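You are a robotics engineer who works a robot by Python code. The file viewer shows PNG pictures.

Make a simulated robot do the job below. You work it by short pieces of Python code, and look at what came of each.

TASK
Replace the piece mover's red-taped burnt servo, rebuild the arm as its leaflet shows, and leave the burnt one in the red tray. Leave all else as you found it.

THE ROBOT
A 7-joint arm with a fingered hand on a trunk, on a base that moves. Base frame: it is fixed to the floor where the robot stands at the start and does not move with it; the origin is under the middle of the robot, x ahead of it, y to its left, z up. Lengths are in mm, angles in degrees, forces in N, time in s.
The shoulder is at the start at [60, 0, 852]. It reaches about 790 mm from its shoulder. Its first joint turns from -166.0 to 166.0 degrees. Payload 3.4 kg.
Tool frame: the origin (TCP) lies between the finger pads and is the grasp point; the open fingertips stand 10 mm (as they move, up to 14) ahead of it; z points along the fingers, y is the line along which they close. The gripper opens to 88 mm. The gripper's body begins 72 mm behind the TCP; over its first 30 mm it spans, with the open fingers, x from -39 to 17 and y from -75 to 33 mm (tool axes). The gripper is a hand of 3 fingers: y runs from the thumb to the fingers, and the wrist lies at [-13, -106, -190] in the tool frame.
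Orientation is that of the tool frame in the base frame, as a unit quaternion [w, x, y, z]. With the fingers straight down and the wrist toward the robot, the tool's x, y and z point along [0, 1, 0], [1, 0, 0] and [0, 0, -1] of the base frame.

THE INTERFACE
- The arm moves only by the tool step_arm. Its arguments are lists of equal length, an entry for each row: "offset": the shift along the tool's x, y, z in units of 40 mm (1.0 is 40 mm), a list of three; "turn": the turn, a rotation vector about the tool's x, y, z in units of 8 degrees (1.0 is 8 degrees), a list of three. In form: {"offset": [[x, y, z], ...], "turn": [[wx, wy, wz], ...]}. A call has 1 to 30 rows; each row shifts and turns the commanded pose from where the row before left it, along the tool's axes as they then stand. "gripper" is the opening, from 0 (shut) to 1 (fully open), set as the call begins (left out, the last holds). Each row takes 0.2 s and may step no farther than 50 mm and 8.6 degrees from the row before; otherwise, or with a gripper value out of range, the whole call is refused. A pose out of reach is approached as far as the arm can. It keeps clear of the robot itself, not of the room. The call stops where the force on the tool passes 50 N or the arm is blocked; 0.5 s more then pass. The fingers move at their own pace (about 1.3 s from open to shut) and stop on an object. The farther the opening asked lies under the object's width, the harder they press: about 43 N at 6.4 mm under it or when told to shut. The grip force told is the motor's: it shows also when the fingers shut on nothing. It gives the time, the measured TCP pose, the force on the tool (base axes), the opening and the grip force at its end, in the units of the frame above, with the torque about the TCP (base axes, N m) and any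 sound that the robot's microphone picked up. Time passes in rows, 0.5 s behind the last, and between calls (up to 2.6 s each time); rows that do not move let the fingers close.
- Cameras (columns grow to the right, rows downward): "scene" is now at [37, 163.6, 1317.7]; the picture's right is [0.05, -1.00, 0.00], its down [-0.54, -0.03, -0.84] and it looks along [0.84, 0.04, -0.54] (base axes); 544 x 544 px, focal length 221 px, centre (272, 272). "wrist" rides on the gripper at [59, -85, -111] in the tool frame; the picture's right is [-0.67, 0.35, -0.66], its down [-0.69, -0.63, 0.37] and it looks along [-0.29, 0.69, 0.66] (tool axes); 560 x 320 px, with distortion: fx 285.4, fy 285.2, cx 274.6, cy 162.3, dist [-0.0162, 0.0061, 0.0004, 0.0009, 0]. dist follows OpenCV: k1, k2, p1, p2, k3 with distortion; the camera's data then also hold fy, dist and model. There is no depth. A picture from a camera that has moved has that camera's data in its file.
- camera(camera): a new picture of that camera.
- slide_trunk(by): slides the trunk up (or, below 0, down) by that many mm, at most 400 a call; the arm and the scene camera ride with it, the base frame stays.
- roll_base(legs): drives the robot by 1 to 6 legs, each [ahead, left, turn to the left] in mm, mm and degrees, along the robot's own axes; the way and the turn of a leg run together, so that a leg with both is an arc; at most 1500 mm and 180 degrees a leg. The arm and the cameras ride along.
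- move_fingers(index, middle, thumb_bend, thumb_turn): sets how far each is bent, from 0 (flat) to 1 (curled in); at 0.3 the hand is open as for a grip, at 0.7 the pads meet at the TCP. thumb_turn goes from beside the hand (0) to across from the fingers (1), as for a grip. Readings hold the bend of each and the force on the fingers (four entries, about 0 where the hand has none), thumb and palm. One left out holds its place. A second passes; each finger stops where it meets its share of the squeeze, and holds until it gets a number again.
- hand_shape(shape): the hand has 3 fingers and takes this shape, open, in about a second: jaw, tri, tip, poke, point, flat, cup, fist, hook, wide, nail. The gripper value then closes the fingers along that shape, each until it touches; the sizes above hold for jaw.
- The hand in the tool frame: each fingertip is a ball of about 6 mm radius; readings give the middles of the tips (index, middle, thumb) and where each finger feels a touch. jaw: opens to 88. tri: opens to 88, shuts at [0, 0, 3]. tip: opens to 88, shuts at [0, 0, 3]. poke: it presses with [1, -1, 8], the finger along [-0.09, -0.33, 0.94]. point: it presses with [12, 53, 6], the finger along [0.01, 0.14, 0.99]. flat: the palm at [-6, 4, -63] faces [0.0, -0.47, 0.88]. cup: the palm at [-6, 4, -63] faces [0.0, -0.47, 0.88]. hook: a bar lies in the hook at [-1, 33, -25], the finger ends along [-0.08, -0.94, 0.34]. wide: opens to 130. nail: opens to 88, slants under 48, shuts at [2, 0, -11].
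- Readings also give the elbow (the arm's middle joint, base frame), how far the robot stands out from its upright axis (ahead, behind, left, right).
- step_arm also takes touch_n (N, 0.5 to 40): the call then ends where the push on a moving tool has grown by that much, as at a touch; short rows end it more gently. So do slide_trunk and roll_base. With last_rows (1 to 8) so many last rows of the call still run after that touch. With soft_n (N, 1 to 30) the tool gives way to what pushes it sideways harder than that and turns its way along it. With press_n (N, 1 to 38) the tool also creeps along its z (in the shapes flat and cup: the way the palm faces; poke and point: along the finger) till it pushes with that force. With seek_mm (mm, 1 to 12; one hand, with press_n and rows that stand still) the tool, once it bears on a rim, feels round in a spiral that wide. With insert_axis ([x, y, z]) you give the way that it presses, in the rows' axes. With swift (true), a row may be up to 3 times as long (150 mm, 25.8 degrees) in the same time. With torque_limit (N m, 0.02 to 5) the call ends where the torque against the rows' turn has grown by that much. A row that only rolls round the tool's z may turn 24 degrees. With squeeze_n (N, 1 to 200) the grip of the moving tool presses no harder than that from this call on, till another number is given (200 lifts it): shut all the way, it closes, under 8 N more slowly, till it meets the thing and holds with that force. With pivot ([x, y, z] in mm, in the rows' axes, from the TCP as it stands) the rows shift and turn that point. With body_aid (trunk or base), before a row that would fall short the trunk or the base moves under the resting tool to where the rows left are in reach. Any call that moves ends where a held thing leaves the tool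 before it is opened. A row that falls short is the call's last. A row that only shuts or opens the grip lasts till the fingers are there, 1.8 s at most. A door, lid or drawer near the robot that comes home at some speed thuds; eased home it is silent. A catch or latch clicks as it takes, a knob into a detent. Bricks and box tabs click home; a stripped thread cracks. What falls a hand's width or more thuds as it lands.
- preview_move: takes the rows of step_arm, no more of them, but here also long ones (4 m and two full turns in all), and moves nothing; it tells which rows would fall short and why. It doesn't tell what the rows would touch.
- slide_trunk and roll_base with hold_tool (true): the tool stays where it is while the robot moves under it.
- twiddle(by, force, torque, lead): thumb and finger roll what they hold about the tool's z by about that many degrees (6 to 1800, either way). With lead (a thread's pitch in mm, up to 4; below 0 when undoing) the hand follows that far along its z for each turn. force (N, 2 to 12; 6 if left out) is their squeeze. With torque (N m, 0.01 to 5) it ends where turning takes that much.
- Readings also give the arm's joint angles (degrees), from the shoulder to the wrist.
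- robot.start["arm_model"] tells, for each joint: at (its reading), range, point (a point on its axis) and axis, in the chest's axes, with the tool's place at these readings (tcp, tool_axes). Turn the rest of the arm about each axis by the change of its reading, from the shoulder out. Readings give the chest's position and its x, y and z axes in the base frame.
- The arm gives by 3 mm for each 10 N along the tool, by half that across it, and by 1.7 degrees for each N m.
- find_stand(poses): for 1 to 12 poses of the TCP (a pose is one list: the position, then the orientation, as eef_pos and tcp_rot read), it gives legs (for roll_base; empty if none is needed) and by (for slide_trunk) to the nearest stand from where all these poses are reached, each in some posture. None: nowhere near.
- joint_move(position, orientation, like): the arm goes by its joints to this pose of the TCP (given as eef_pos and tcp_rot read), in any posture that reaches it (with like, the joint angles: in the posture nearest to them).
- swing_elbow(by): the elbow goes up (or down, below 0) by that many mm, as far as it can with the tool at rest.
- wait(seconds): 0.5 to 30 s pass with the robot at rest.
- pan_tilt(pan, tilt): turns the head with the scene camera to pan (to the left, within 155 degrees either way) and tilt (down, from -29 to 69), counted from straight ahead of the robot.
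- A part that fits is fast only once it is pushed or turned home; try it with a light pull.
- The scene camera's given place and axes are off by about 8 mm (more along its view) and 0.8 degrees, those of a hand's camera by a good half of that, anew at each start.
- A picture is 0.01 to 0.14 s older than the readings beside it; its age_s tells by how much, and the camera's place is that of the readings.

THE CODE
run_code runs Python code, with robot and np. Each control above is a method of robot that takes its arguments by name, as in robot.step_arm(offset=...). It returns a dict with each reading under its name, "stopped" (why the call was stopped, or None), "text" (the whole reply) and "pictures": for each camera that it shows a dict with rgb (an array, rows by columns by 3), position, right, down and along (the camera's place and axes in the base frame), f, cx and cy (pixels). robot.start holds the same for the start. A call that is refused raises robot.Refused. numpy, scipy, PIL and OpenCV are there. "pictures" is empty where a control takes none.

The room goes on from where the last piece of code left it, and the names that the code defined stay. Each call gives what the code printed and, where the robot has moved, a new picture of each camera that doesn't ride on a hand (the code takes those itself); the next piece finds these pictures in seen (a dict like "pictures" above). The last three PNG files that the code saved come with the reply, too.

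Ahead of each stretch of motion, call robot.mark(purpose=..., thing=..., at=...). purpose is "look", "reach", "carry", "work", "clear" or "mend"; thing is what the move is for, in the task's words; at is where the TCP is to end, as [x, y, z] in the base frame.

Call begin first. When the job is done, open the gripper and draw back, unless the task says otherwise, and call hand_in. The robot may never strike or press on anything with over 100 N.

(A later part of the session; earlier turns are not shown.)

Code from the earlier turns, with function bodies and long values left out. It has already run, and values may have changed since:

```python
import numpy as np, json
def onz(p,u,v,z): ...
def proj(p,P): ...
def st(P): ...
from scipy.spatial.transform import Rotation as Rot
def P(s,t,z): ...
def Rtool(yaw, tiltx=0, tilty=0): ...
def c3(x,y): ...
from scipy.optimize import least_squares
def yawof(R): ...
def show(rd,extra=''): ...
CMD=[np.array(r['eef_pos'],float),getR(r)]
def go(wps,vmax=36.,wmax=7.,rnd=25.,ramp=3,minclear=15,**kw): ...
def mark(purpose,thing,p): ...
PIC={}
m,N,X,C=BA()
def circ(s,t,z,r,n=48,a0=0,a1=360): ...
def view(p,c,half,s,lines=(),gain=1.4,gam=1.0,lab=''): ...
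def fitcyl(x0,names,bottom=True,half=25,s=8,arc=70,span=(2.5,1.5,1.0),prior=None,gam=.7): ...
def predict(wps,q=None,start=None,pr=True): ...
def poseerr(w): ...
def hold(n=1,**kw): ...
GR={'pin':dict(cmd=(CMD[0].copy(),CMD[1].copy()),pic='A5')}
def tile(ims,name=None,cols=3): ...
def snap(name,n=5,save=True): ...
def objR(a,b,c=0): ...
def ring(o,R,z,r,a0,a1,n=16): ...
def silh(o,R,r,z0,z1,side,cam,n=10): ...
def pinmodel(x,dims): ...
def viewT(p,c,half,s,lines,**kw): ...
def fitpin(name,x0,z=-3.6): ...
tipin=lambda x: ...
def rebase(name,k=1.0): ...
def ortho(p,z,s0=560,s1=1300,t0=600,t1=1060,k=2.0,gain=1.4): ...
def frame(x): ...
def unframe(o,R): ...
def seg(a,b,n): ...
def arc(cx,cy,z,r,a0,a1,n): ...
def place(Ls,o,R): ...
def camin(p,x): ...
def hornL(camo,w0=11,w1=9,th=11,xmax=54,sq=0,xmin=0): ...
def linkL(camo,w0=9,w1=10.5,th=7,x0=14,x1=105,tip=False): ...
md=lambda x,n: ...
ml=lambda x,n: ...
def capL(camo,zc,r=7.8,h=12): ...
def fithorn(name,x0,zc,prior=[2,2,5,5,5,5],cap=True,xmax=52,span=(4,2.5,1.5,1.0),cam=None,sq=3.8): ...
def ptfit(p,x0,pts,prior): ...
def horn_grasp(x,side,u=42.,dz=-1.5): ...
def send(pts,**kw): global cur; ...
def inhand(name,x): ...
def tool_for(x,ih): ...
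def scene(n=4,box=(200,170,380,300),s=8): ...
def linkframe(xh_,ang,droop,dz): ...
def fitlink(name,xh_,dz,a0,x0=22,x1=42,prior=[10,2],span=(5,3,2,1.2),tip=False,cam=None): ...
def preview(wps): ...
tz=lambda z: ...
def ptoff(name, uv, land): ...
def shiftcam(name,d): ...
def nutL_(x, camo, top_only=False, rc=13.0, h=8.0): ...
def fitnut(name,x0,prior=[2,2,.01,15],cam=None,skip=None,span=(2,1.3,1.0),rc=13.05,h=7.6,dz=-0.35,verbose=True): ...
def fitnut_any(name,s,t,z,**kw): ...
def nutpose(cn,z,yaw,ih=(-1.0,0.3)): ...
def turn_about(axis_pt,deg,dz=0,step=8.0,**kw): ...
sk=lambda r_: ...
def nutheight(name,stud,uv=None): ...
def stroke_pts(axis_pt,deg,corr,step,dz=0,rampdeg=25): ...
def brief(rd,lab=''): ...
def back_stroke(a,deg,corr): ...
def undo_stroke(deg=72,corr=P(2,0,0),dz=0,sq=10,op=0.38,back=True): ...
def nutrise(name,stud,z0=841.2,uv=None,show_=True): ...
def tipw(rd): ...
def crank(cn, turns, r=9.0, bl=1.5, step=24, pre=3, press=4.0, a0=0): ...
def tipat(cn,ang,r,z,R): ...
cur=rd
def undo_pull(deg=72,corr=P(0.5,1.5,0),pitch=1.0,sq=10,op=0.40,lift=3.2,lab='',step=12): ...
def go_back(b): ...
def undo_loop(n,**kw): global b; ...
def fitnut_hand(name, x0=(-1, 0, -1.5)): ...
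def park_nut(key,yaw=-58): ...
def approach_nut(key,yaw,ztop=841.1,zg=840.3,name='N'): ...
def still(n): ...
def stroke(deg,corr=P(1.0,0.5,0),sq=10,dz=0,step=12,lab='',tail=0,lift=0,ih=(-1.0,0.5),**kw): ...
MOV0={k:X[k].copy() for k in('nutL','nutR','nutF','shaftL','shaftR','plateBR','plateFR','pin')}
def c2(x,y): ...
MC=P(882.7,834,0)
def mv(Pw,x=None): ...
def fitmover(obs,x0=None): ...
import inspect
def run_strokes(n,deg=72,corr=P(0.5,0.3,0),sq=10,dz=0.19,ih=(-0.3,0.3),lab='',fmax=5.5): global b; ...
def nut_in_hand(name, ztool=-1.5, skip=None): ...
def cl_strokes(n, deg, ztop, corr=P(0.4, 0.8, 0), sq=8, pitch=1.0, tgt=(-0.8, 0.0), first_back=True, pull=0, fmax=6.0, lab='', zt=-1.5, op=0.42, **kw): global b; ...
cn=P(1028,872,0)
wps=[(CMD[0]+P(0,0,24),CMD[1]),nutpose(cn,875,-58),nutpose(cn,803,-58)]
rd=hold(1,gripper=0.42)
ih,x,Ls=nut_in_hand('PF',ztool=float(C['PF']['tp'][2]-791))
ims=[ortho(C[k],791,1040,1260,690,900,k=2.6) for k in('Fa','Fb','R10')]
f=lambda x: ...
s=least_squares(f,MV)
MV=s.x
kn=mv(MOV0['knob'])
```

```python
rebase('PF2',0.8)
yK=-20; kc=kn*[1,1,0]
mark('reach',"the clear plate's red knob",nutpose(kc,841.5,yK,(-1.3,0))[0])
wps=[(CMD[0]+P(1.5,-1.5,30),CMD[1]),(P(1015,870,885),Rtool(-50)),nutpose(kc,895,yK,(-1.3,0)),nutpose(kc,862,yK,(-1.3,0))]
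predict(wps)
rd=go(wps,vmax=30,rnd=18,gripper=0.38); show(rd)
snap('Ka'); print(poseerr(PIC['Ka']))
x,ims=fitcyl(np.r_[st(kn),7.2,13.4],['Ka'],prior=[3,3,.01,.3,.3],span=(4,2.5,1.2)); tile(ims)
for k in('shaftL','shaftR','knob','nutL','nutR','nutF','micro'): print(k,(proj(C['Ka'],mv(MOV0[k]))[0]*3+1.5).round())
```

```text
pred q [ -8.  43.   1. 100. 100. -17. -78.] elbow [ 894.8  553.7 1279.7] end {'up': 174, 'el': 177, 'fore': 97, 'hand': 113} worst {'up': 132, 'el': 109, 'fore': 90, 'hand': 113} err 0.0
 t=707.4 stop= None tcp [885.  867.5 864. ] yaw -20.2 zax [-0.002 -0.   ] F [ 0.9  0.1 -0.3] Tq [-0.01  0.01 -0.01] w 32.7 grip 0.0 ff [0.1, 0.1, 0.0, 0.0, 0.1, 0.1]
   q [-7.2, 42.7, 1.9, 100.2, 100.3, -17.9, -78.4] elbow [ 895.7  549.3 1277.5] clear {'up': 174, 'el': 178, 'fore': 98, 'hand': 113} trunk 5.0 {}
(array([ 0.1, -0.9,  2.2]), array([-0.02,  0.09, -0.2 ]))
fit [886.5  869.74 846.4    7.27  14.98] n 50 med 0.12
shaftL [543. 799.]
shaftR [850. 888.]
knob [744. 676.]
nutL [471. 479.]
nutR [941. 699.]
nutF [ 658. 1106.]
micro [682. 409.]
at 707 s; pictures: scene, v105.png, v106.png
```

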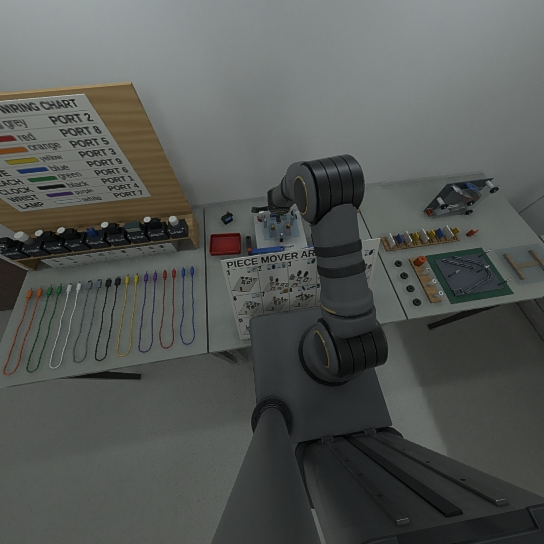

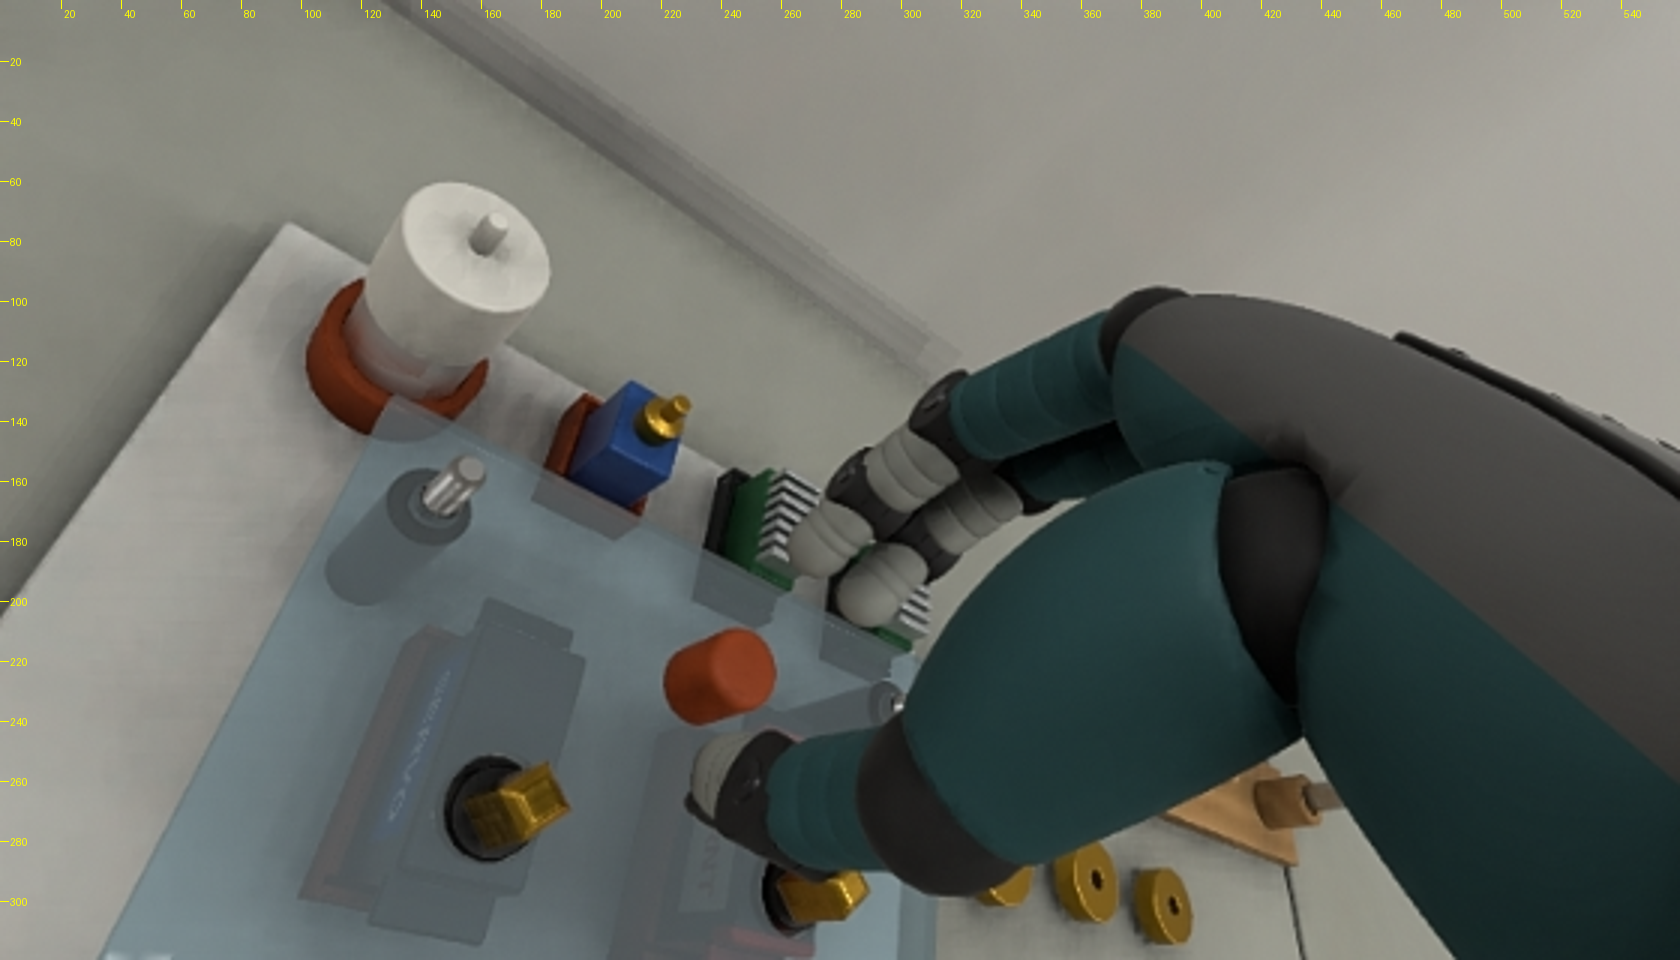

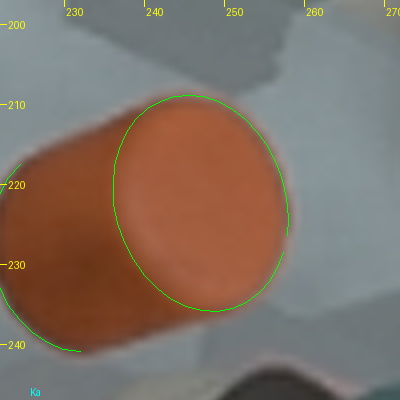

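```python
MV=fitmover([('Ka','nutL',c3(470,470)),('Ka','shaftL',c3(541,793)),('Ka','knob',c3(741,667)),('Ka','micro',c3(680,403)),('Ka','plateBL',c3(289,222)),('Ka','shaftR',c3(847,885))])
rebase('Ka',0.8); kc=P(886.5,869.6,0)
rd=go([nutpose(kc,841.8,yK,(-1.4,0))],vmax=5,ramp=1,touch_n=3); brief(rd)
snap('Kb',save=False); print(poseerr(PIC['Kb']))
x,ims=fitcyl(np.r_[886.5,869.6,846.4,7.25,15],['Kb'],prior=[3,3,.01,.3,.3],span=(4,2.5,1.2),half=35); tile(ims)
print(C['Kb']['tR'].T@(P(*x[:3])-C['Kb']['tp']))
```

```text
mover [ 2.36  5.91 -0.89] res [-0.6  0.6 -0.4 -0.7  0.1  0.9 -0.   0.2  0.4  0.9  0.  -1.2]
 t=709.1 None [883.8 869.1 839.2] yaw -20 F [ 0.8 -0.6  1.7] Tz -0.01 w 33.0 tips [[4.0, 22.0, 3.0], [-9.0, 22.0, 3.0], [-1.0, -23.0, 4.0]] q [-9.0, 47.0, -0.0, 98.0, 95.0, -16.0, -72.0]
(array([-1.5, -1.3, -1.7]), array([-0.11,  0.01,  0.3 ]))
fit [885.2  867.51 846.4    7.08  15.27] n 53 med 0.13
[-1.85994986 -0.71869695 -6.28566071]
at 709 s; pictures: scene, v107.png
```

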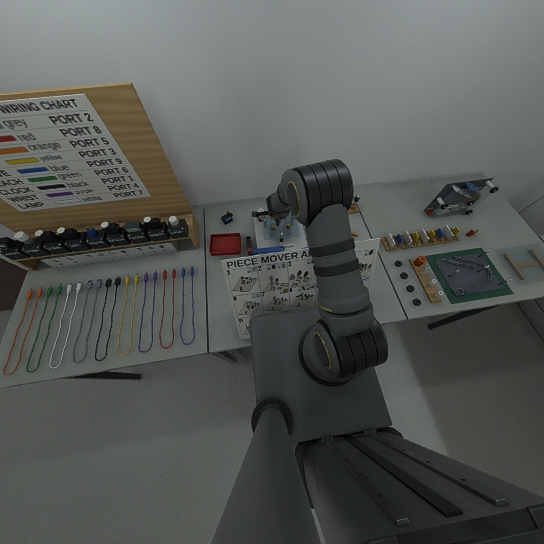

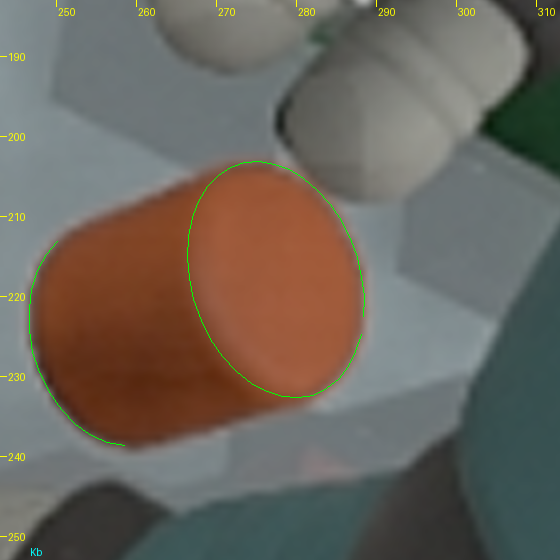

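```python
rd=send([(CMD[0]+[0,0,1.8],CMD[1].copy())]*3,gripper=0.0,squeeze_n=12); brief(rd); print(rd['finger forces'],rd.get('touch'))
snap('Kc',save=False)
mark('carry','the clear plate, to its wooden rest',P(1157,788,803))
rd=go([(CMD[0]+[0,0,9],CMD[1])],vmax=3,ramp=1); brief(rd); print(rd['finger forces'])
snap('Kd')
```

```text
t=710.2 None [882.9 870.2 842.2] yaw -20 F [-0.1  0.1  1.1] Tz 0.05 w 7.7 tips [[4.0, 11.0, 3.0], [-9.0, 9.0, 4.0], [0.0, -11.0, 4.0]] q [-9.0, 46.0, -0.0, 98.0, 95.0, -16.0, -72.0]
[0.2, 1.3, 0.0, 0.0, 1.6, 0.0] [None, [-6.9, 5.8, 4.8], [0.1, -6.8, 3.0]]
 t=711.5 None [883.4 869.7 849.6] yaw -20 F [-1.  -4.8 -2. ] Tz -0.02 w 6.7 tips [[5.0, 6.0, 2.0], [-10.0, 9.0, 4.0], [-0.0, -10.0, 4.0]] q [-8.0, 45.0, 1.0, 99.0, 98.0, -17.0, -75.0]
[4.0, 5.3, 0.1, 0.1, 11.7, 0.0]
at 712 s; pictures: scene, v108.png
```

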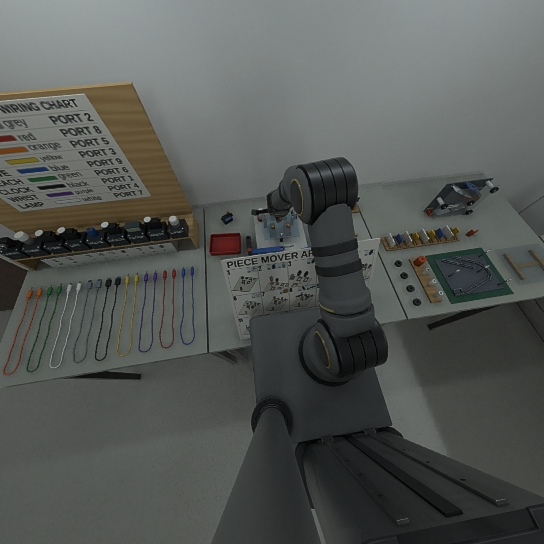

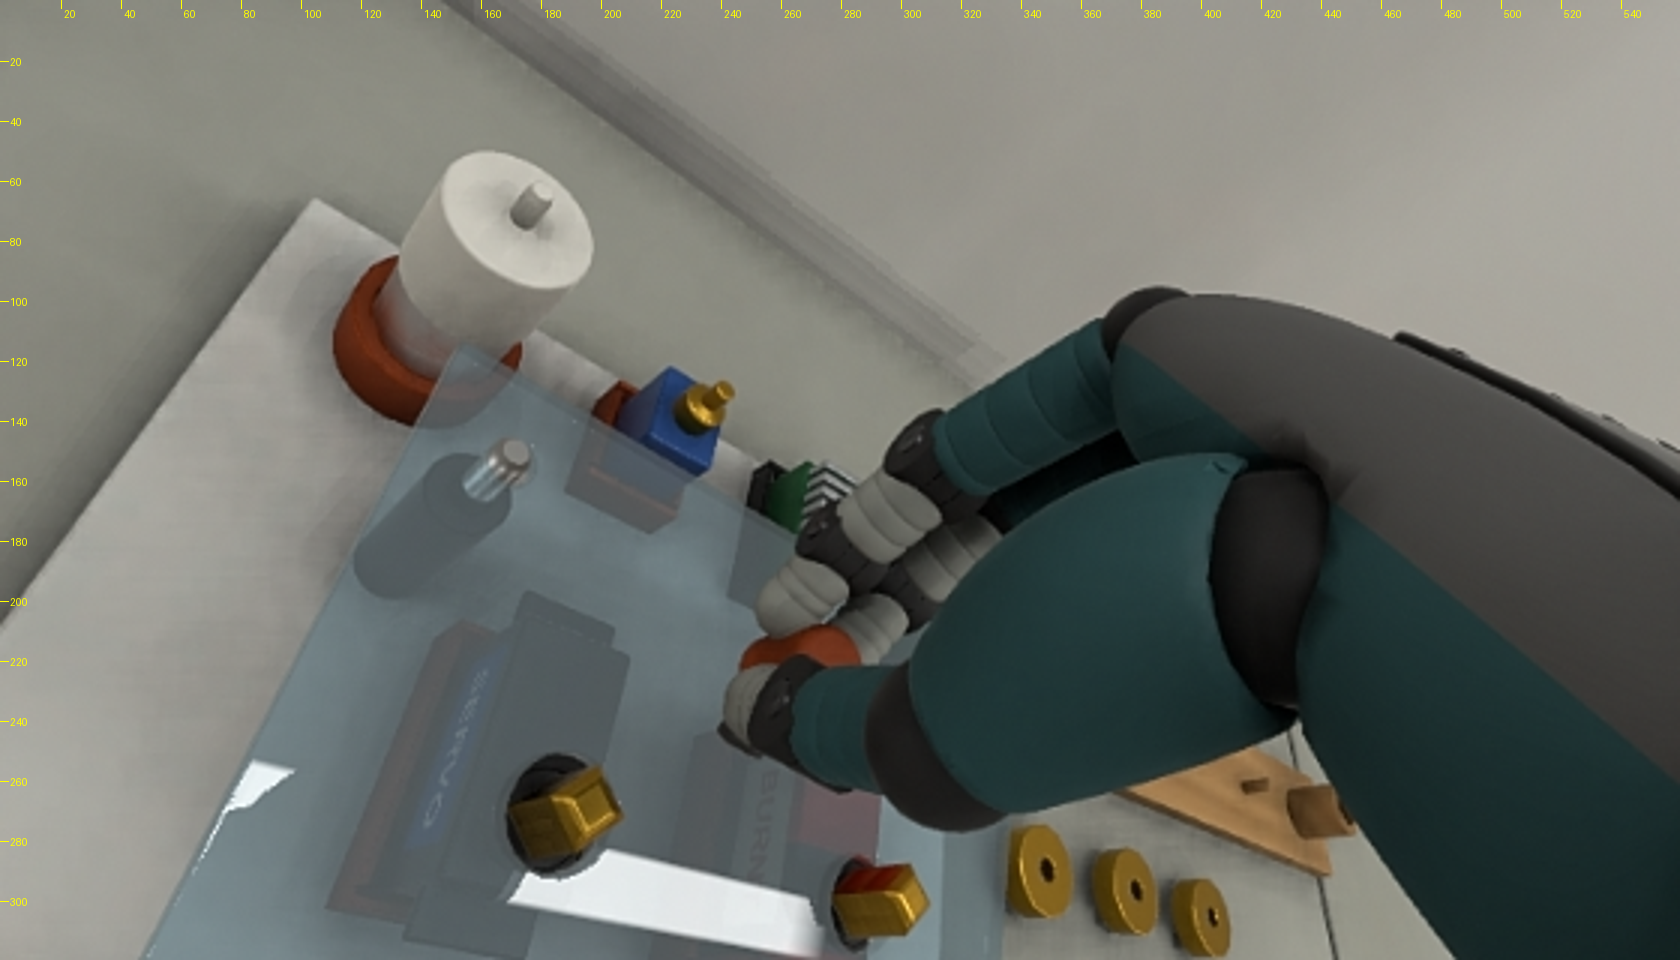

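```python
print(cur.get('touch'),cur['fingertips'],cur['torque'],st(C['Kd']['tp']),poseerr(PIC['Kd']))
tile([view(C[k],c_,40,7,[],gam=.7,lab=k) for k in('Kc','Kd') for c_ in((265,220),(175,150),(190,272))],cols=3)
```

```text
[[2.1, 3.3, 3.3], [-7.5, 5.7, 3.8], [-0.1, -6.2, 3.4]] [[4.8, 5.9, 2.4], [-9.5, 8.7, 3.5], [-0.3, -10.5, 3.7]] [0.02, 0.04, -0.02] [883.1 869.6 849.8] (array([-2. , -0.4, -2.8]), array([-0.05,  0.07,  0.29]))
at 712 s; pictures: v109.png
```

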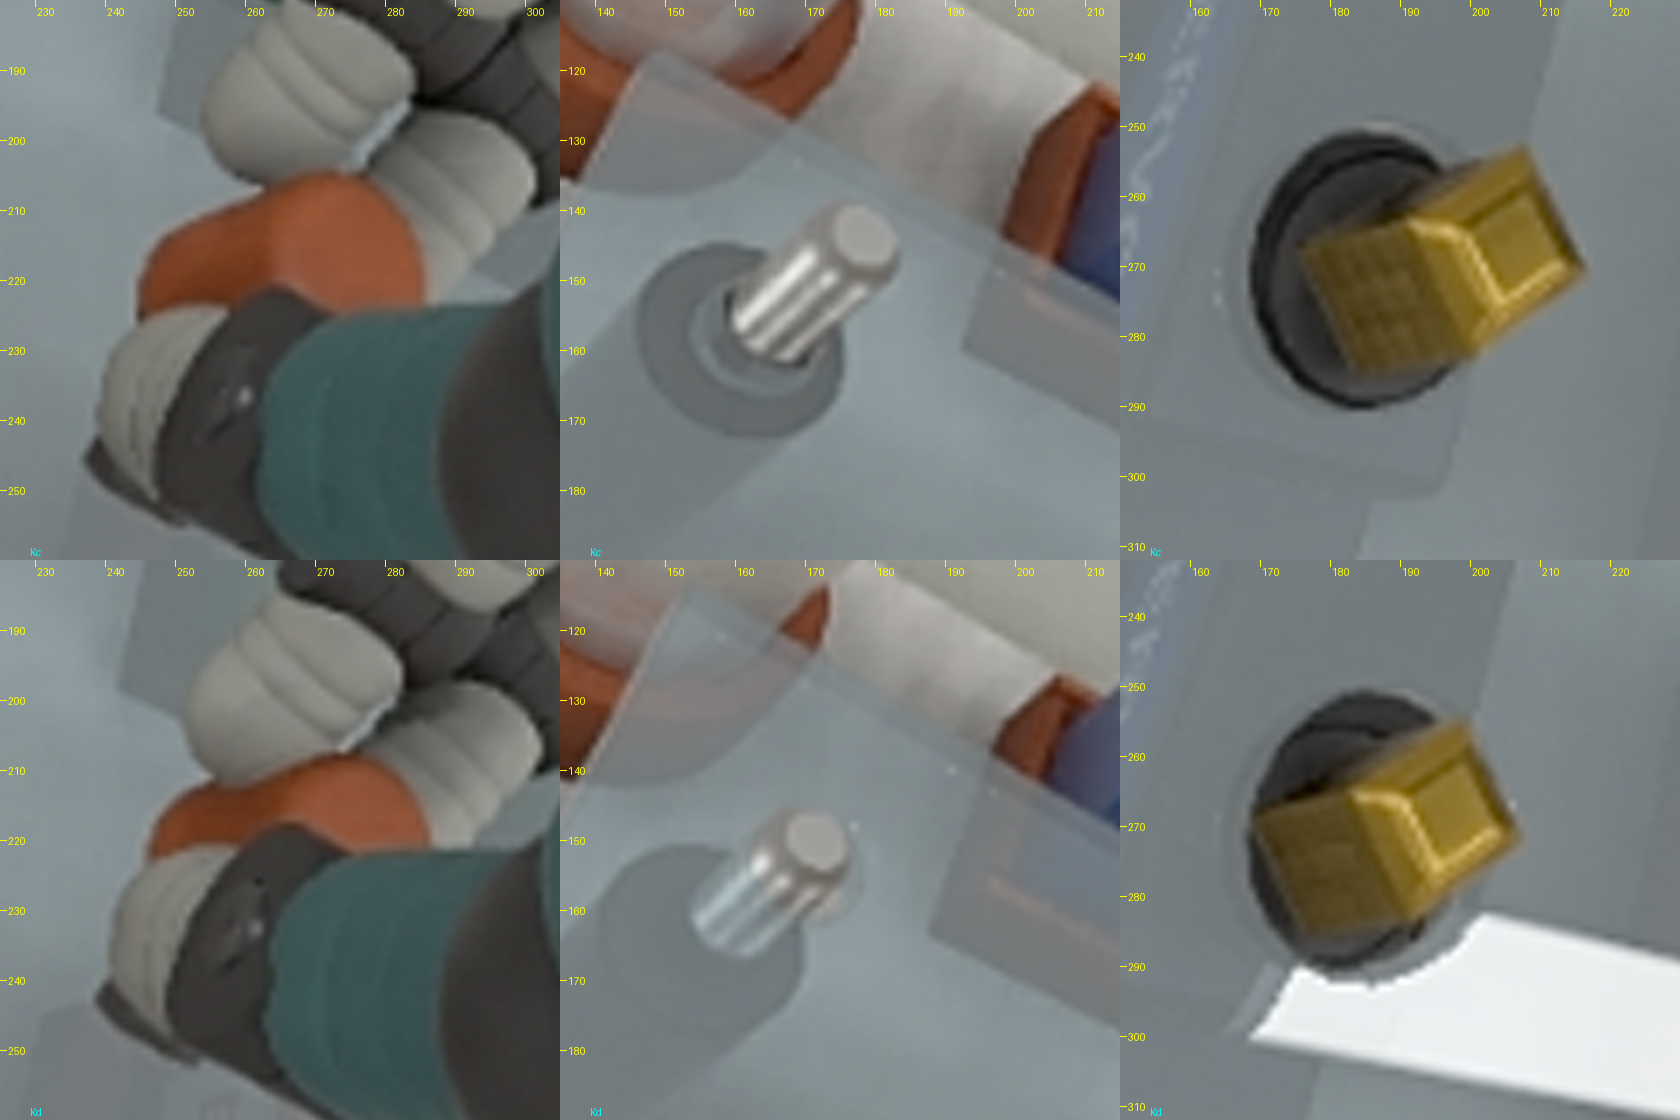

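```python
p=CMD[0]+P(-0.1,-0.7,0)
rd=go([(p+[0,0,3],CMD[1]),(p+[0,0,14],CMD[1])],vmax=3.5,ramp=1,rnd=1); brief(rd); print(rd['finger forces'])
if rd['stopped'] is None and rd['contact_force'][2]>-5:
    rd=go([(CMD[0]+[0,0,18],CMD[1])],vmax=6,ramp=1); brief(rd); print(rd['finger forces'],rd['torque'])
snap('Ke')
```

```text
t=713.1 None [883.5 869.4 864.6] yaw -20 F [ 0.1 -1.8 -1.7] Tz -0.01 w 6.5 tips [[5.0, 8.0, 3.0], [-10.0, 10.0, 4.0], [0.0, -10.0, 2.0]] q [-6.0, 43.0, 3.0, 100.0, 101.0, -18.0, -80.0]
[3.2, 5.1, 0.0, 0.0, 8.6, 0.1]
 t=714.5 None [883.4 868.5 883.5] yaw -20 F [-0.1 -0.7 -0.3] Tz -0.01 w 6.5 tips [[6.0, 7.0, 2.0], [-8.0, 12.0, 4.0], [0.0, -9.0, 2.0]] q [-4.0, 40.0, 6.0, 100.0, 105.0, -20.0, -86.0]
[5.4, 8.0, 0.0, 0.0, 9.8, 0.0] [0.0, 0.0, -0.01]
at 715 s; pictures: scene, v110.png
```

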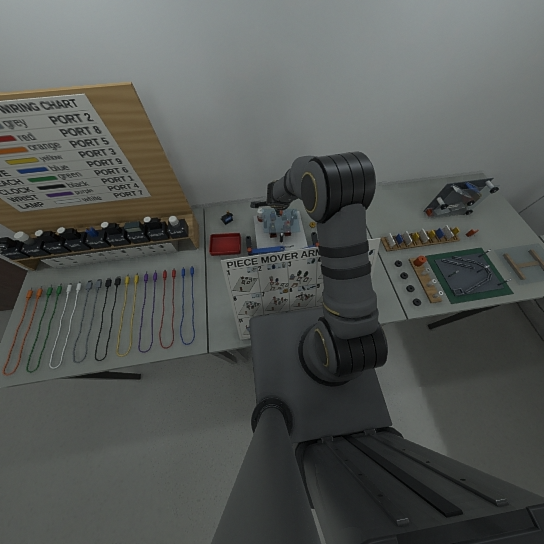

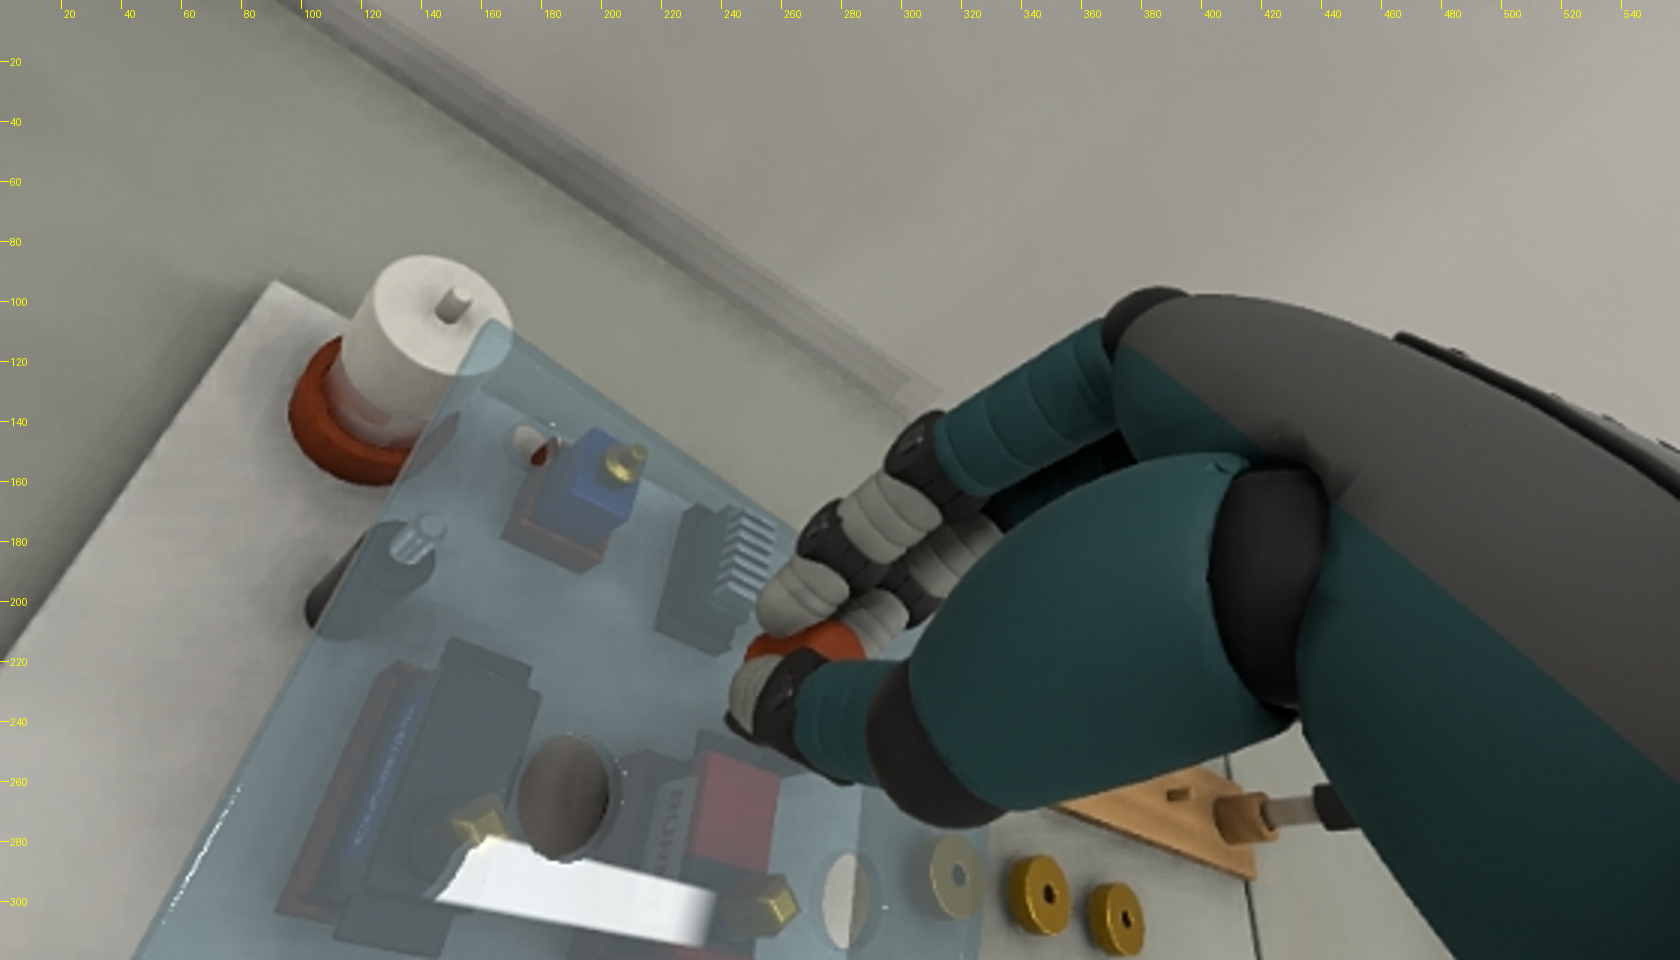

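```python
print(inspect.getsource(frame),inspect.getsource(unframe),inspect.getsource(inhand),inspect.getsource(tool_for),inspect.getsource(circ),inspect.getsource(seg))
tile([view(C['Ke'],c_,32,8,[],gam=.7,gain=1.6) for c_ in((172,128),(188,265),(290,292))],cols=3)
def imv(Pw,x=None):
    x=MV if x is None else x; Rz=Rot.from_euler('z',x[2],degrees=True).as_matrix()
    return (np.array(Pw)-MC-P(x[0],x[1],0))@Rz+MC
for n,uv in(('Ka',c3(389,395)),('Kc',(149,116.3)),('PF2',c3(374,532))):
    print(n,[st(imv(onz(C[n],*uv,z))) for z in(831.5,833)])
```

```text
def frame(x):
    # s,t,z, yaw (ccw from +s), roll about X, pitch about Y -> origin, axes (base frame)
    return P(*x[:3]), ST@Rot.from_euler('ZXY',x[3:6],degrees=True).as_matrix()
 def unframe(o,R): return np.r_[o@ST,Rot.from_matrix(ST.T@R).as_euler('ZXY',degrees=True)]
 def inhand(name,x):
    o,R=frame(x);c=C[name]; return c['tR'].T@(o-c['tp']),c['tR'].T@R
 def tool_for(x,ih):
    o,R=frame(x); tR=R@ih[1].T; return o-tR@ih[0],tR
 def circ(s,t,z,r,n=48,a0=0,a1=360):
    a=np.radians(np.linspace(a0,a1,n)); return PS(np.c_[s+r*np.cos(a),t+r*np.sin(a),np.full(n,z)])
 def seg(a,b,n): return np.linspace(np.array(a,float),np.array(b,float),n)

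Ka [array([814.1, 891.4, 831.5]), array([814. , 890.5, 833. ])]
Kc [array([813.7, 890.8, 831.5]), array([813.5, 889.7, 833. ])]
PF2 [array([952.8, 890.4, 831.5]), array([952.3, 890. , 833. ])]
at 715 s; pictures: v111.png
```

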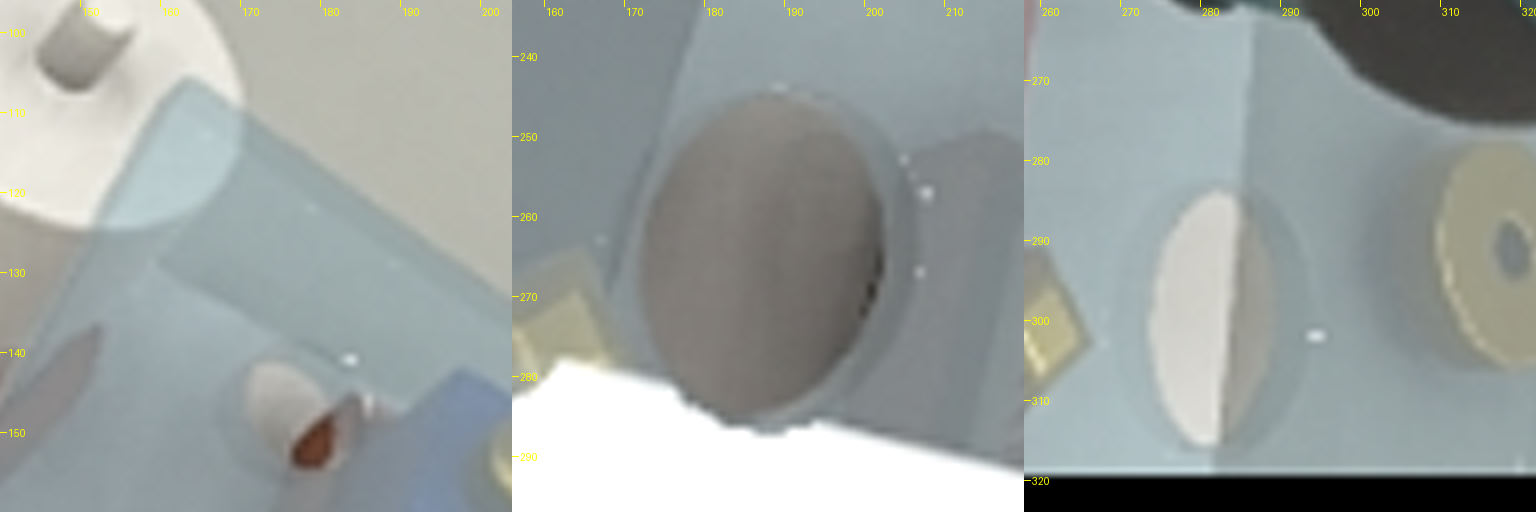

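```python
K0=np.array([883.2,863.4,831.5])
PL={'hL':np.array([828.3,878.2,829.7])-K0,'hR':np.array([937.8,877.6,829.7])-K0,'hF':np.array([882.7,800.3,829.7])-K0,'sL':np.array([852.9,834.4,829.7])-K0,'sR':np.array([912.4,833.9,829.7])-K0,'BL':np.array([813.9,891,831.5])-K0,'BR':np.array([952.6,890.3,831.5])-K0,'FL':np.array([813.4,786.5,831.5])-K0,'FR':np.array([952.1,785.8,831.5])-K0,'knob':np.array([0,0,14.9])}
def plpt(x,k): o,R=frame(x); return o+R@PL[k]
def fitplate(name,obs,x0,w=None):
    f=lambda x:np.concatenate([(proj(C[name],plpt(x,k))[0]-uv)*(w.get(k,1) if w else 1) for k,uv in obs.items()]+[(x-x0)*0.02])
    s=least_squares(f,x0); print('plate',s.x.round(1),'res',s.fun[:-6].round(1)); return s.x
xp=fitplate('Ke',{'hL':(176,147.7),'sL':(187.3,264.8),'sR':(281.5,299.5),'BL':(163.5,105.5),'knob':(276.5,220)},np.array([885,868,873,-1,0,0.]),w={'knob':.5})
IHP=inhand('Ke',xp); print(IHP[0])
print({k:st(plpt(xp,k)) for k in('BL','BR','FL','FR')})
tgt=np.array([1157,789,795.5,-36,0,0]); tp,tR=tool_for(tgt,IHP); print(st(tp),yawof(tR),st(tR[:,2]*100))
print({k:st(plpt(tgt,k)) for k in('BL','BR','FL','FR')})
rebase('Ke',0.7)
wps=[(CMD[0]+P(20,0,8),CMD[1]),(P(1040,840,895),Rtool(-45)),(tp+[0,0,60],tR),(tp+[0,0,22],tR)]
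predict(wps+[(tp,tR)])
```

```text
plate [887.1 868.4 872.2  -3.1   5.2   5.9] res [ 0.9 -0.1  0.4 -0.8 -0.5  0.2 -1.4  0.1  1.   1.4]
[-3.27641106  0.49956043 11.47242253]
{'BL': array([819.7, 898.9, 881.7]), 'BR': array([957.5, 892.1, 867.6]), 'FL': array([813.6, 795. , 872.2]), 'FR': array([951.4, 788.2, 858.1])}
[1154.3  792.8  806.5] -53.036168723518244 [  3.  -13.5 -99. ]
{'BL': array([1117.2,  852.1,  795.5]), 'BR': array([1229. ,  770. ,  795.5]), 'FL': array([1055.3,  767.8,  795.5]), 'FR': array([1167.1,  685.7,  795.5])}
pred q [ 14.  52.  -7.  96. 110. -19. -83.] elbow [ 983.5  569.9 1245.6] end {'up': 155, 'el': 141, 'fore': 66, 'hand': 98} worst {'up': 155, 'el': 141, 'fore': 66, 'hand': 93} err 0.0
at 715 s; pictures: none, as the robot has not moved
```

```python
rd=go(wps,vmax=26,wmax=5,rnd=20); show(rd)
snap('Kf'); print(poseerr(PIC['Kf']))
o=C['Kf']['tp']+C['Kf']['tR']@IHP[0]; x0=unframe(o,C['Kf']['tR']@IHP[1]); print(x0.round(1))
for k in PL: print(k,proj(C['Kf'],plpt(x0,k))[0].round(1))
tile([view(C['Kf'],c_,32,8,[],gam=.7,gain=1.6) for c_ in((172,128),(188,265),(290,292))],cols=3)
```

```text
t=718.7 stop= None tcp [1155.3  793.1  828.3] yaw -53.1 zax [ 0.032 -0.134] F [ 0.1 -0.1 -0.2] Tq [ 0.05 -0.01 -0.01] w 5.7 grip 13.0 ff [3.2, 9.1, 0.0, 0.1, 10.8, 0.0]
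   q [16.7, 48.5, -4.5, 97.2, 111.8, -21.4, -87.0] elbow [ 986.5  557.1 1258.3] clear {'up': 165, 'el': 157, 'fore': 72, 'hand': 94} trunk 5.0 {'touch': [[1.5, 4.3, 3.6], [-8.8, 7.4, 2.3], [-2.3, -6.0, 3.0]]}
(array([ 0.9, -0.2, -0.6]), array([-0.07, -0.12, -0.06]))
[1157.9  788.8  816.9  -36.1    0.1   -0.1]
hL [176.9 147.6]
hR [318.8 237.3]
hF [218.6 370.2]
sL [187.7 264. ]
sR [281.  299.7]
BL [162.1 105.6]
BR [335.2 227.3]
FL [ -9.4 410.3]
FR [316.4 418.5]
knob [278.5 222.9]
at 719 s; pictures: scene, v112.png, v113.png
```

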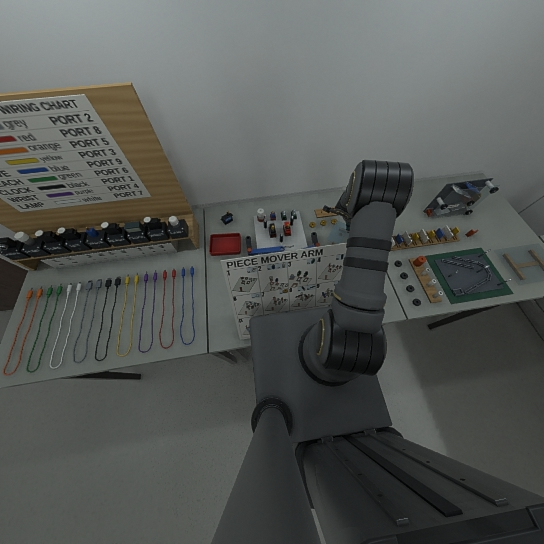

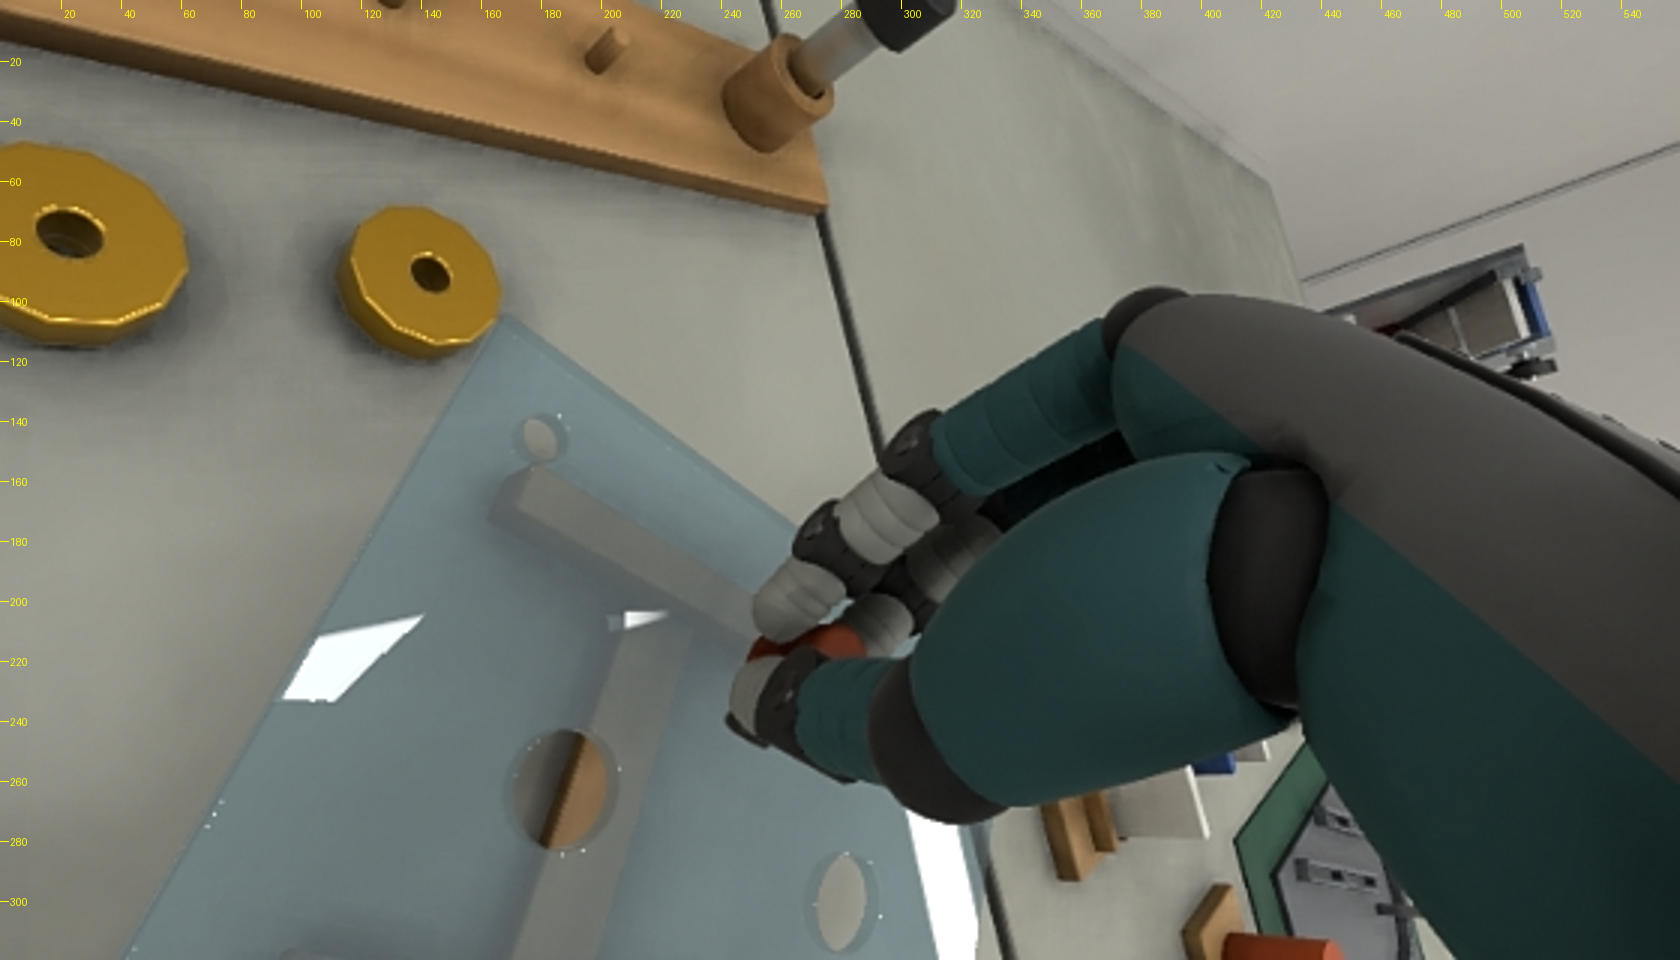

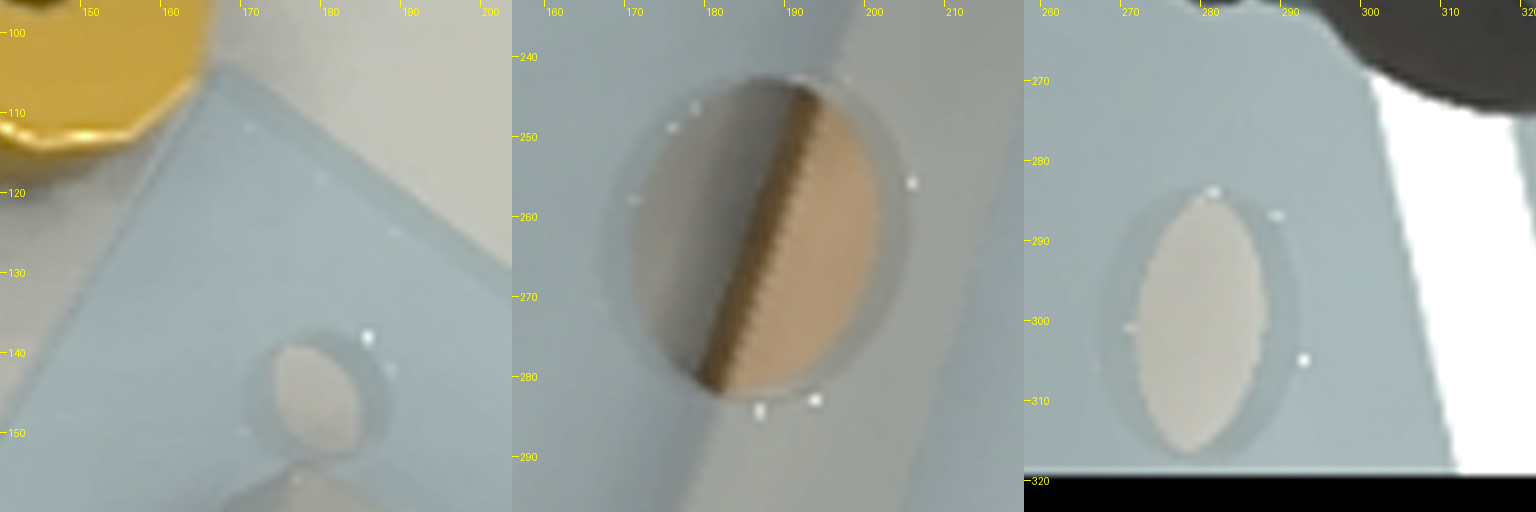

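```python
xp=fitplate('Kf',{'hL':(179.5,146),'sL':(186.4,262.7),'sR':(280.2,300.3),'BL':(168,103.7),'knob':(276.5,220)},x0,w={'knob':.5})
IHP=inhand('Kf',xp)
tgt=np.array([1157,789,794.5,xp[3],0,0]); tp,tR=tool_for(tgt,IHP); print(st(tp),yawof(tR),st(tR[:,2]*100))
rebase('Kf',0.7)
rd=go([(tp+[0,0,8],tR)],vmax=8,ramp=1)
rd=go([(tp+[0,0,-4],tR)],vmax=2.5,ramp=1,touch_n=1.5); show(rd)
snap('Kg'); print(poseerr(PIC['Kg']))
```

```text
plate [1158.4  788.6  817.   -37.4    1.8   -0.3] res [ 0.6 -0.2  0.6 -1.  -0.5  0.2 -1.3  0.2  1.3  1.9]
[1154.1  793.3  805.4] -53.108305572689986 [  0.9 -15.6 -98.8]
 t=721.1 stop= stopped in row 5: the force on the tool changed by as much as was asked; the commanded pose now lies on the row's line, as far along as the tool got tcp [1152.   792.4  807. ] yaw -53.0 zax [ 0.003 -0.156] F [-1.   0.3  0.2] Tq [-0.01 -0.02  0.02] w 5.7 grip 12.0 ff [3.3, 9.2, 0.0, 0.0, 11.0, 0.0]
   q [18.6, 51.9, -2.3, 94.6, 113.3, -21.8, -89.2] elbow [ 997.   565.2 1246. ] clear {'up': 158, 'el': 143, 'fore': 68, 'hand': 101} trunk 4.0 {'touch': [[2.0, 4.4, 2.9], [-8.6, 7.6, 4.3], [-2.1, -5.9, 1.9]]}
(array([-2.4, -0.6,  0.1]), array([0.29, 0.24, 0.04]))
at 721 s; pictures: scene, v114.png
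```

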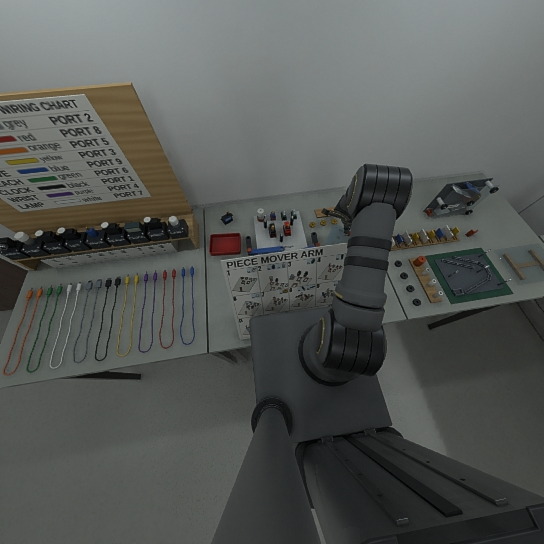

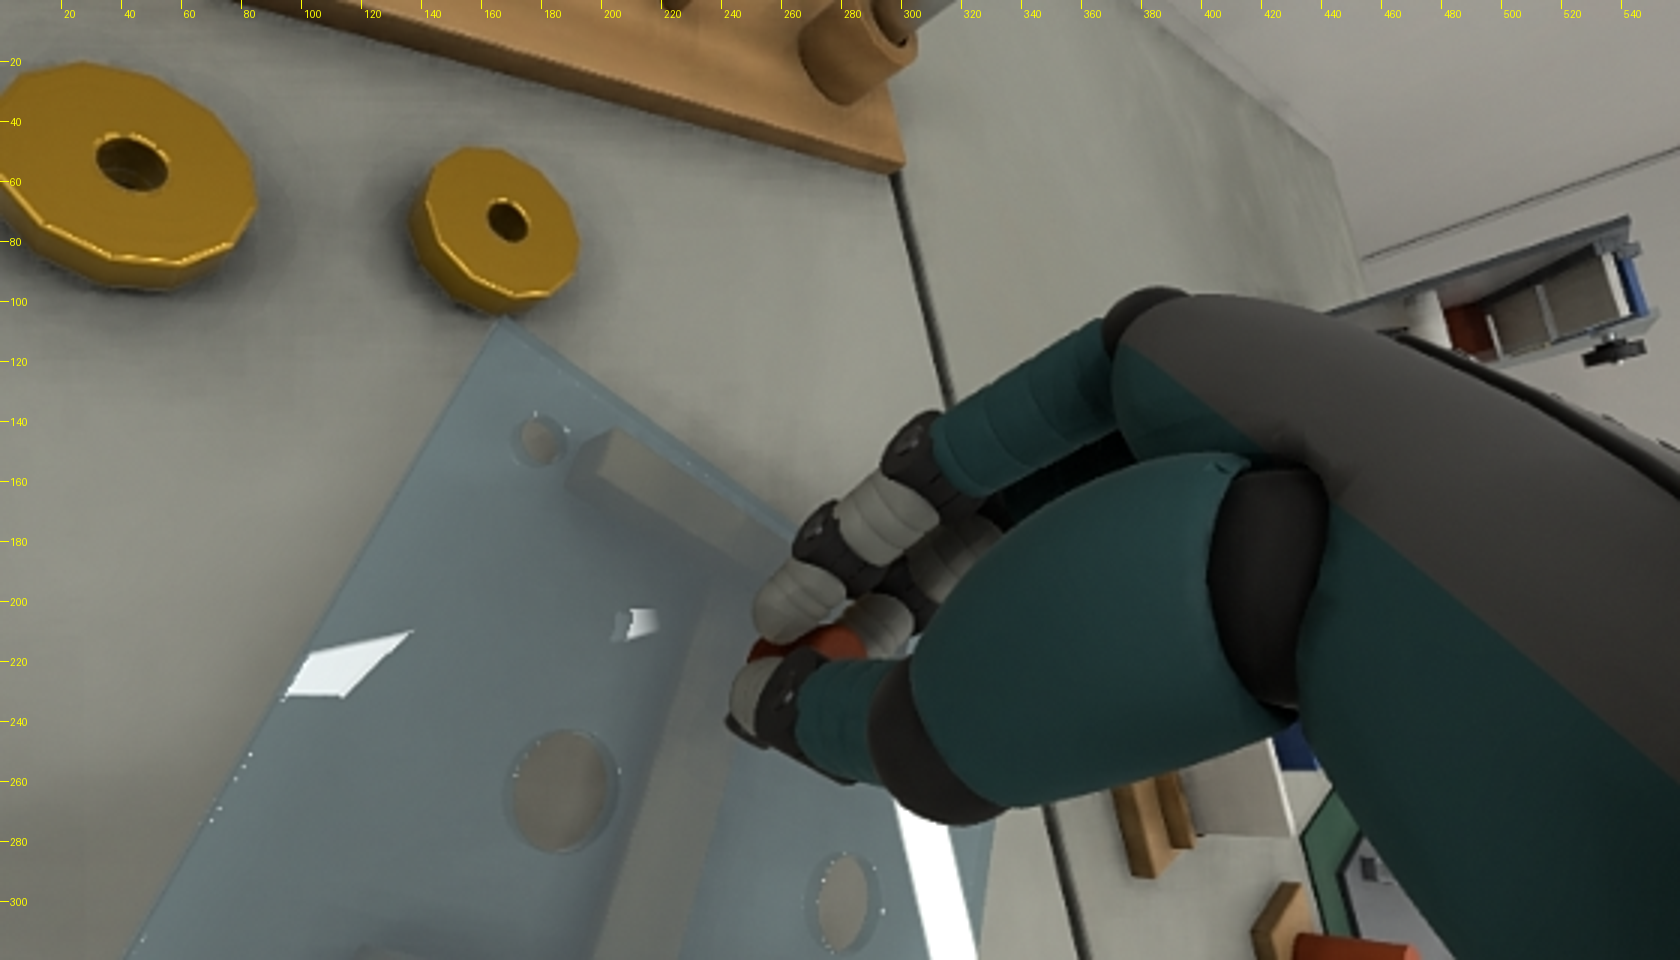

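```python
rd=send([(CMD[0]+[0,0,-0.8],CMD[1].copy())])
mark('clear','the clear plate',CMD[0]+[0,0,60])
rd=hold(1,gripper=0.36); brief(rd)
snap('Kh',save=True); GR['plate_tool']=(C['Kh']['tp'].copy(),C['Kh']['tR'].copy())
tile([view(C['Kh'],c_,32,8,[],gam=.7,gain=1.6) for c_ in((172,128),(188,265),(280,260))],cols=3)
```

```text
t=723.1 None [1151.9  793.9  807.1] yaw -53 F [-0.2 -0.9  4.5] Tz 0.0 w 33.3 tips [[5.0, 24.0, 3.0], [-10.0, 22.0, 4.0], [-0.0, -22.0, 2.0]] q [19.0, 52.0, -2.0, 95.0, 113.0, -22.0, -89.0]
at 723 s; pictures: scene, v115.png, v116.png
```

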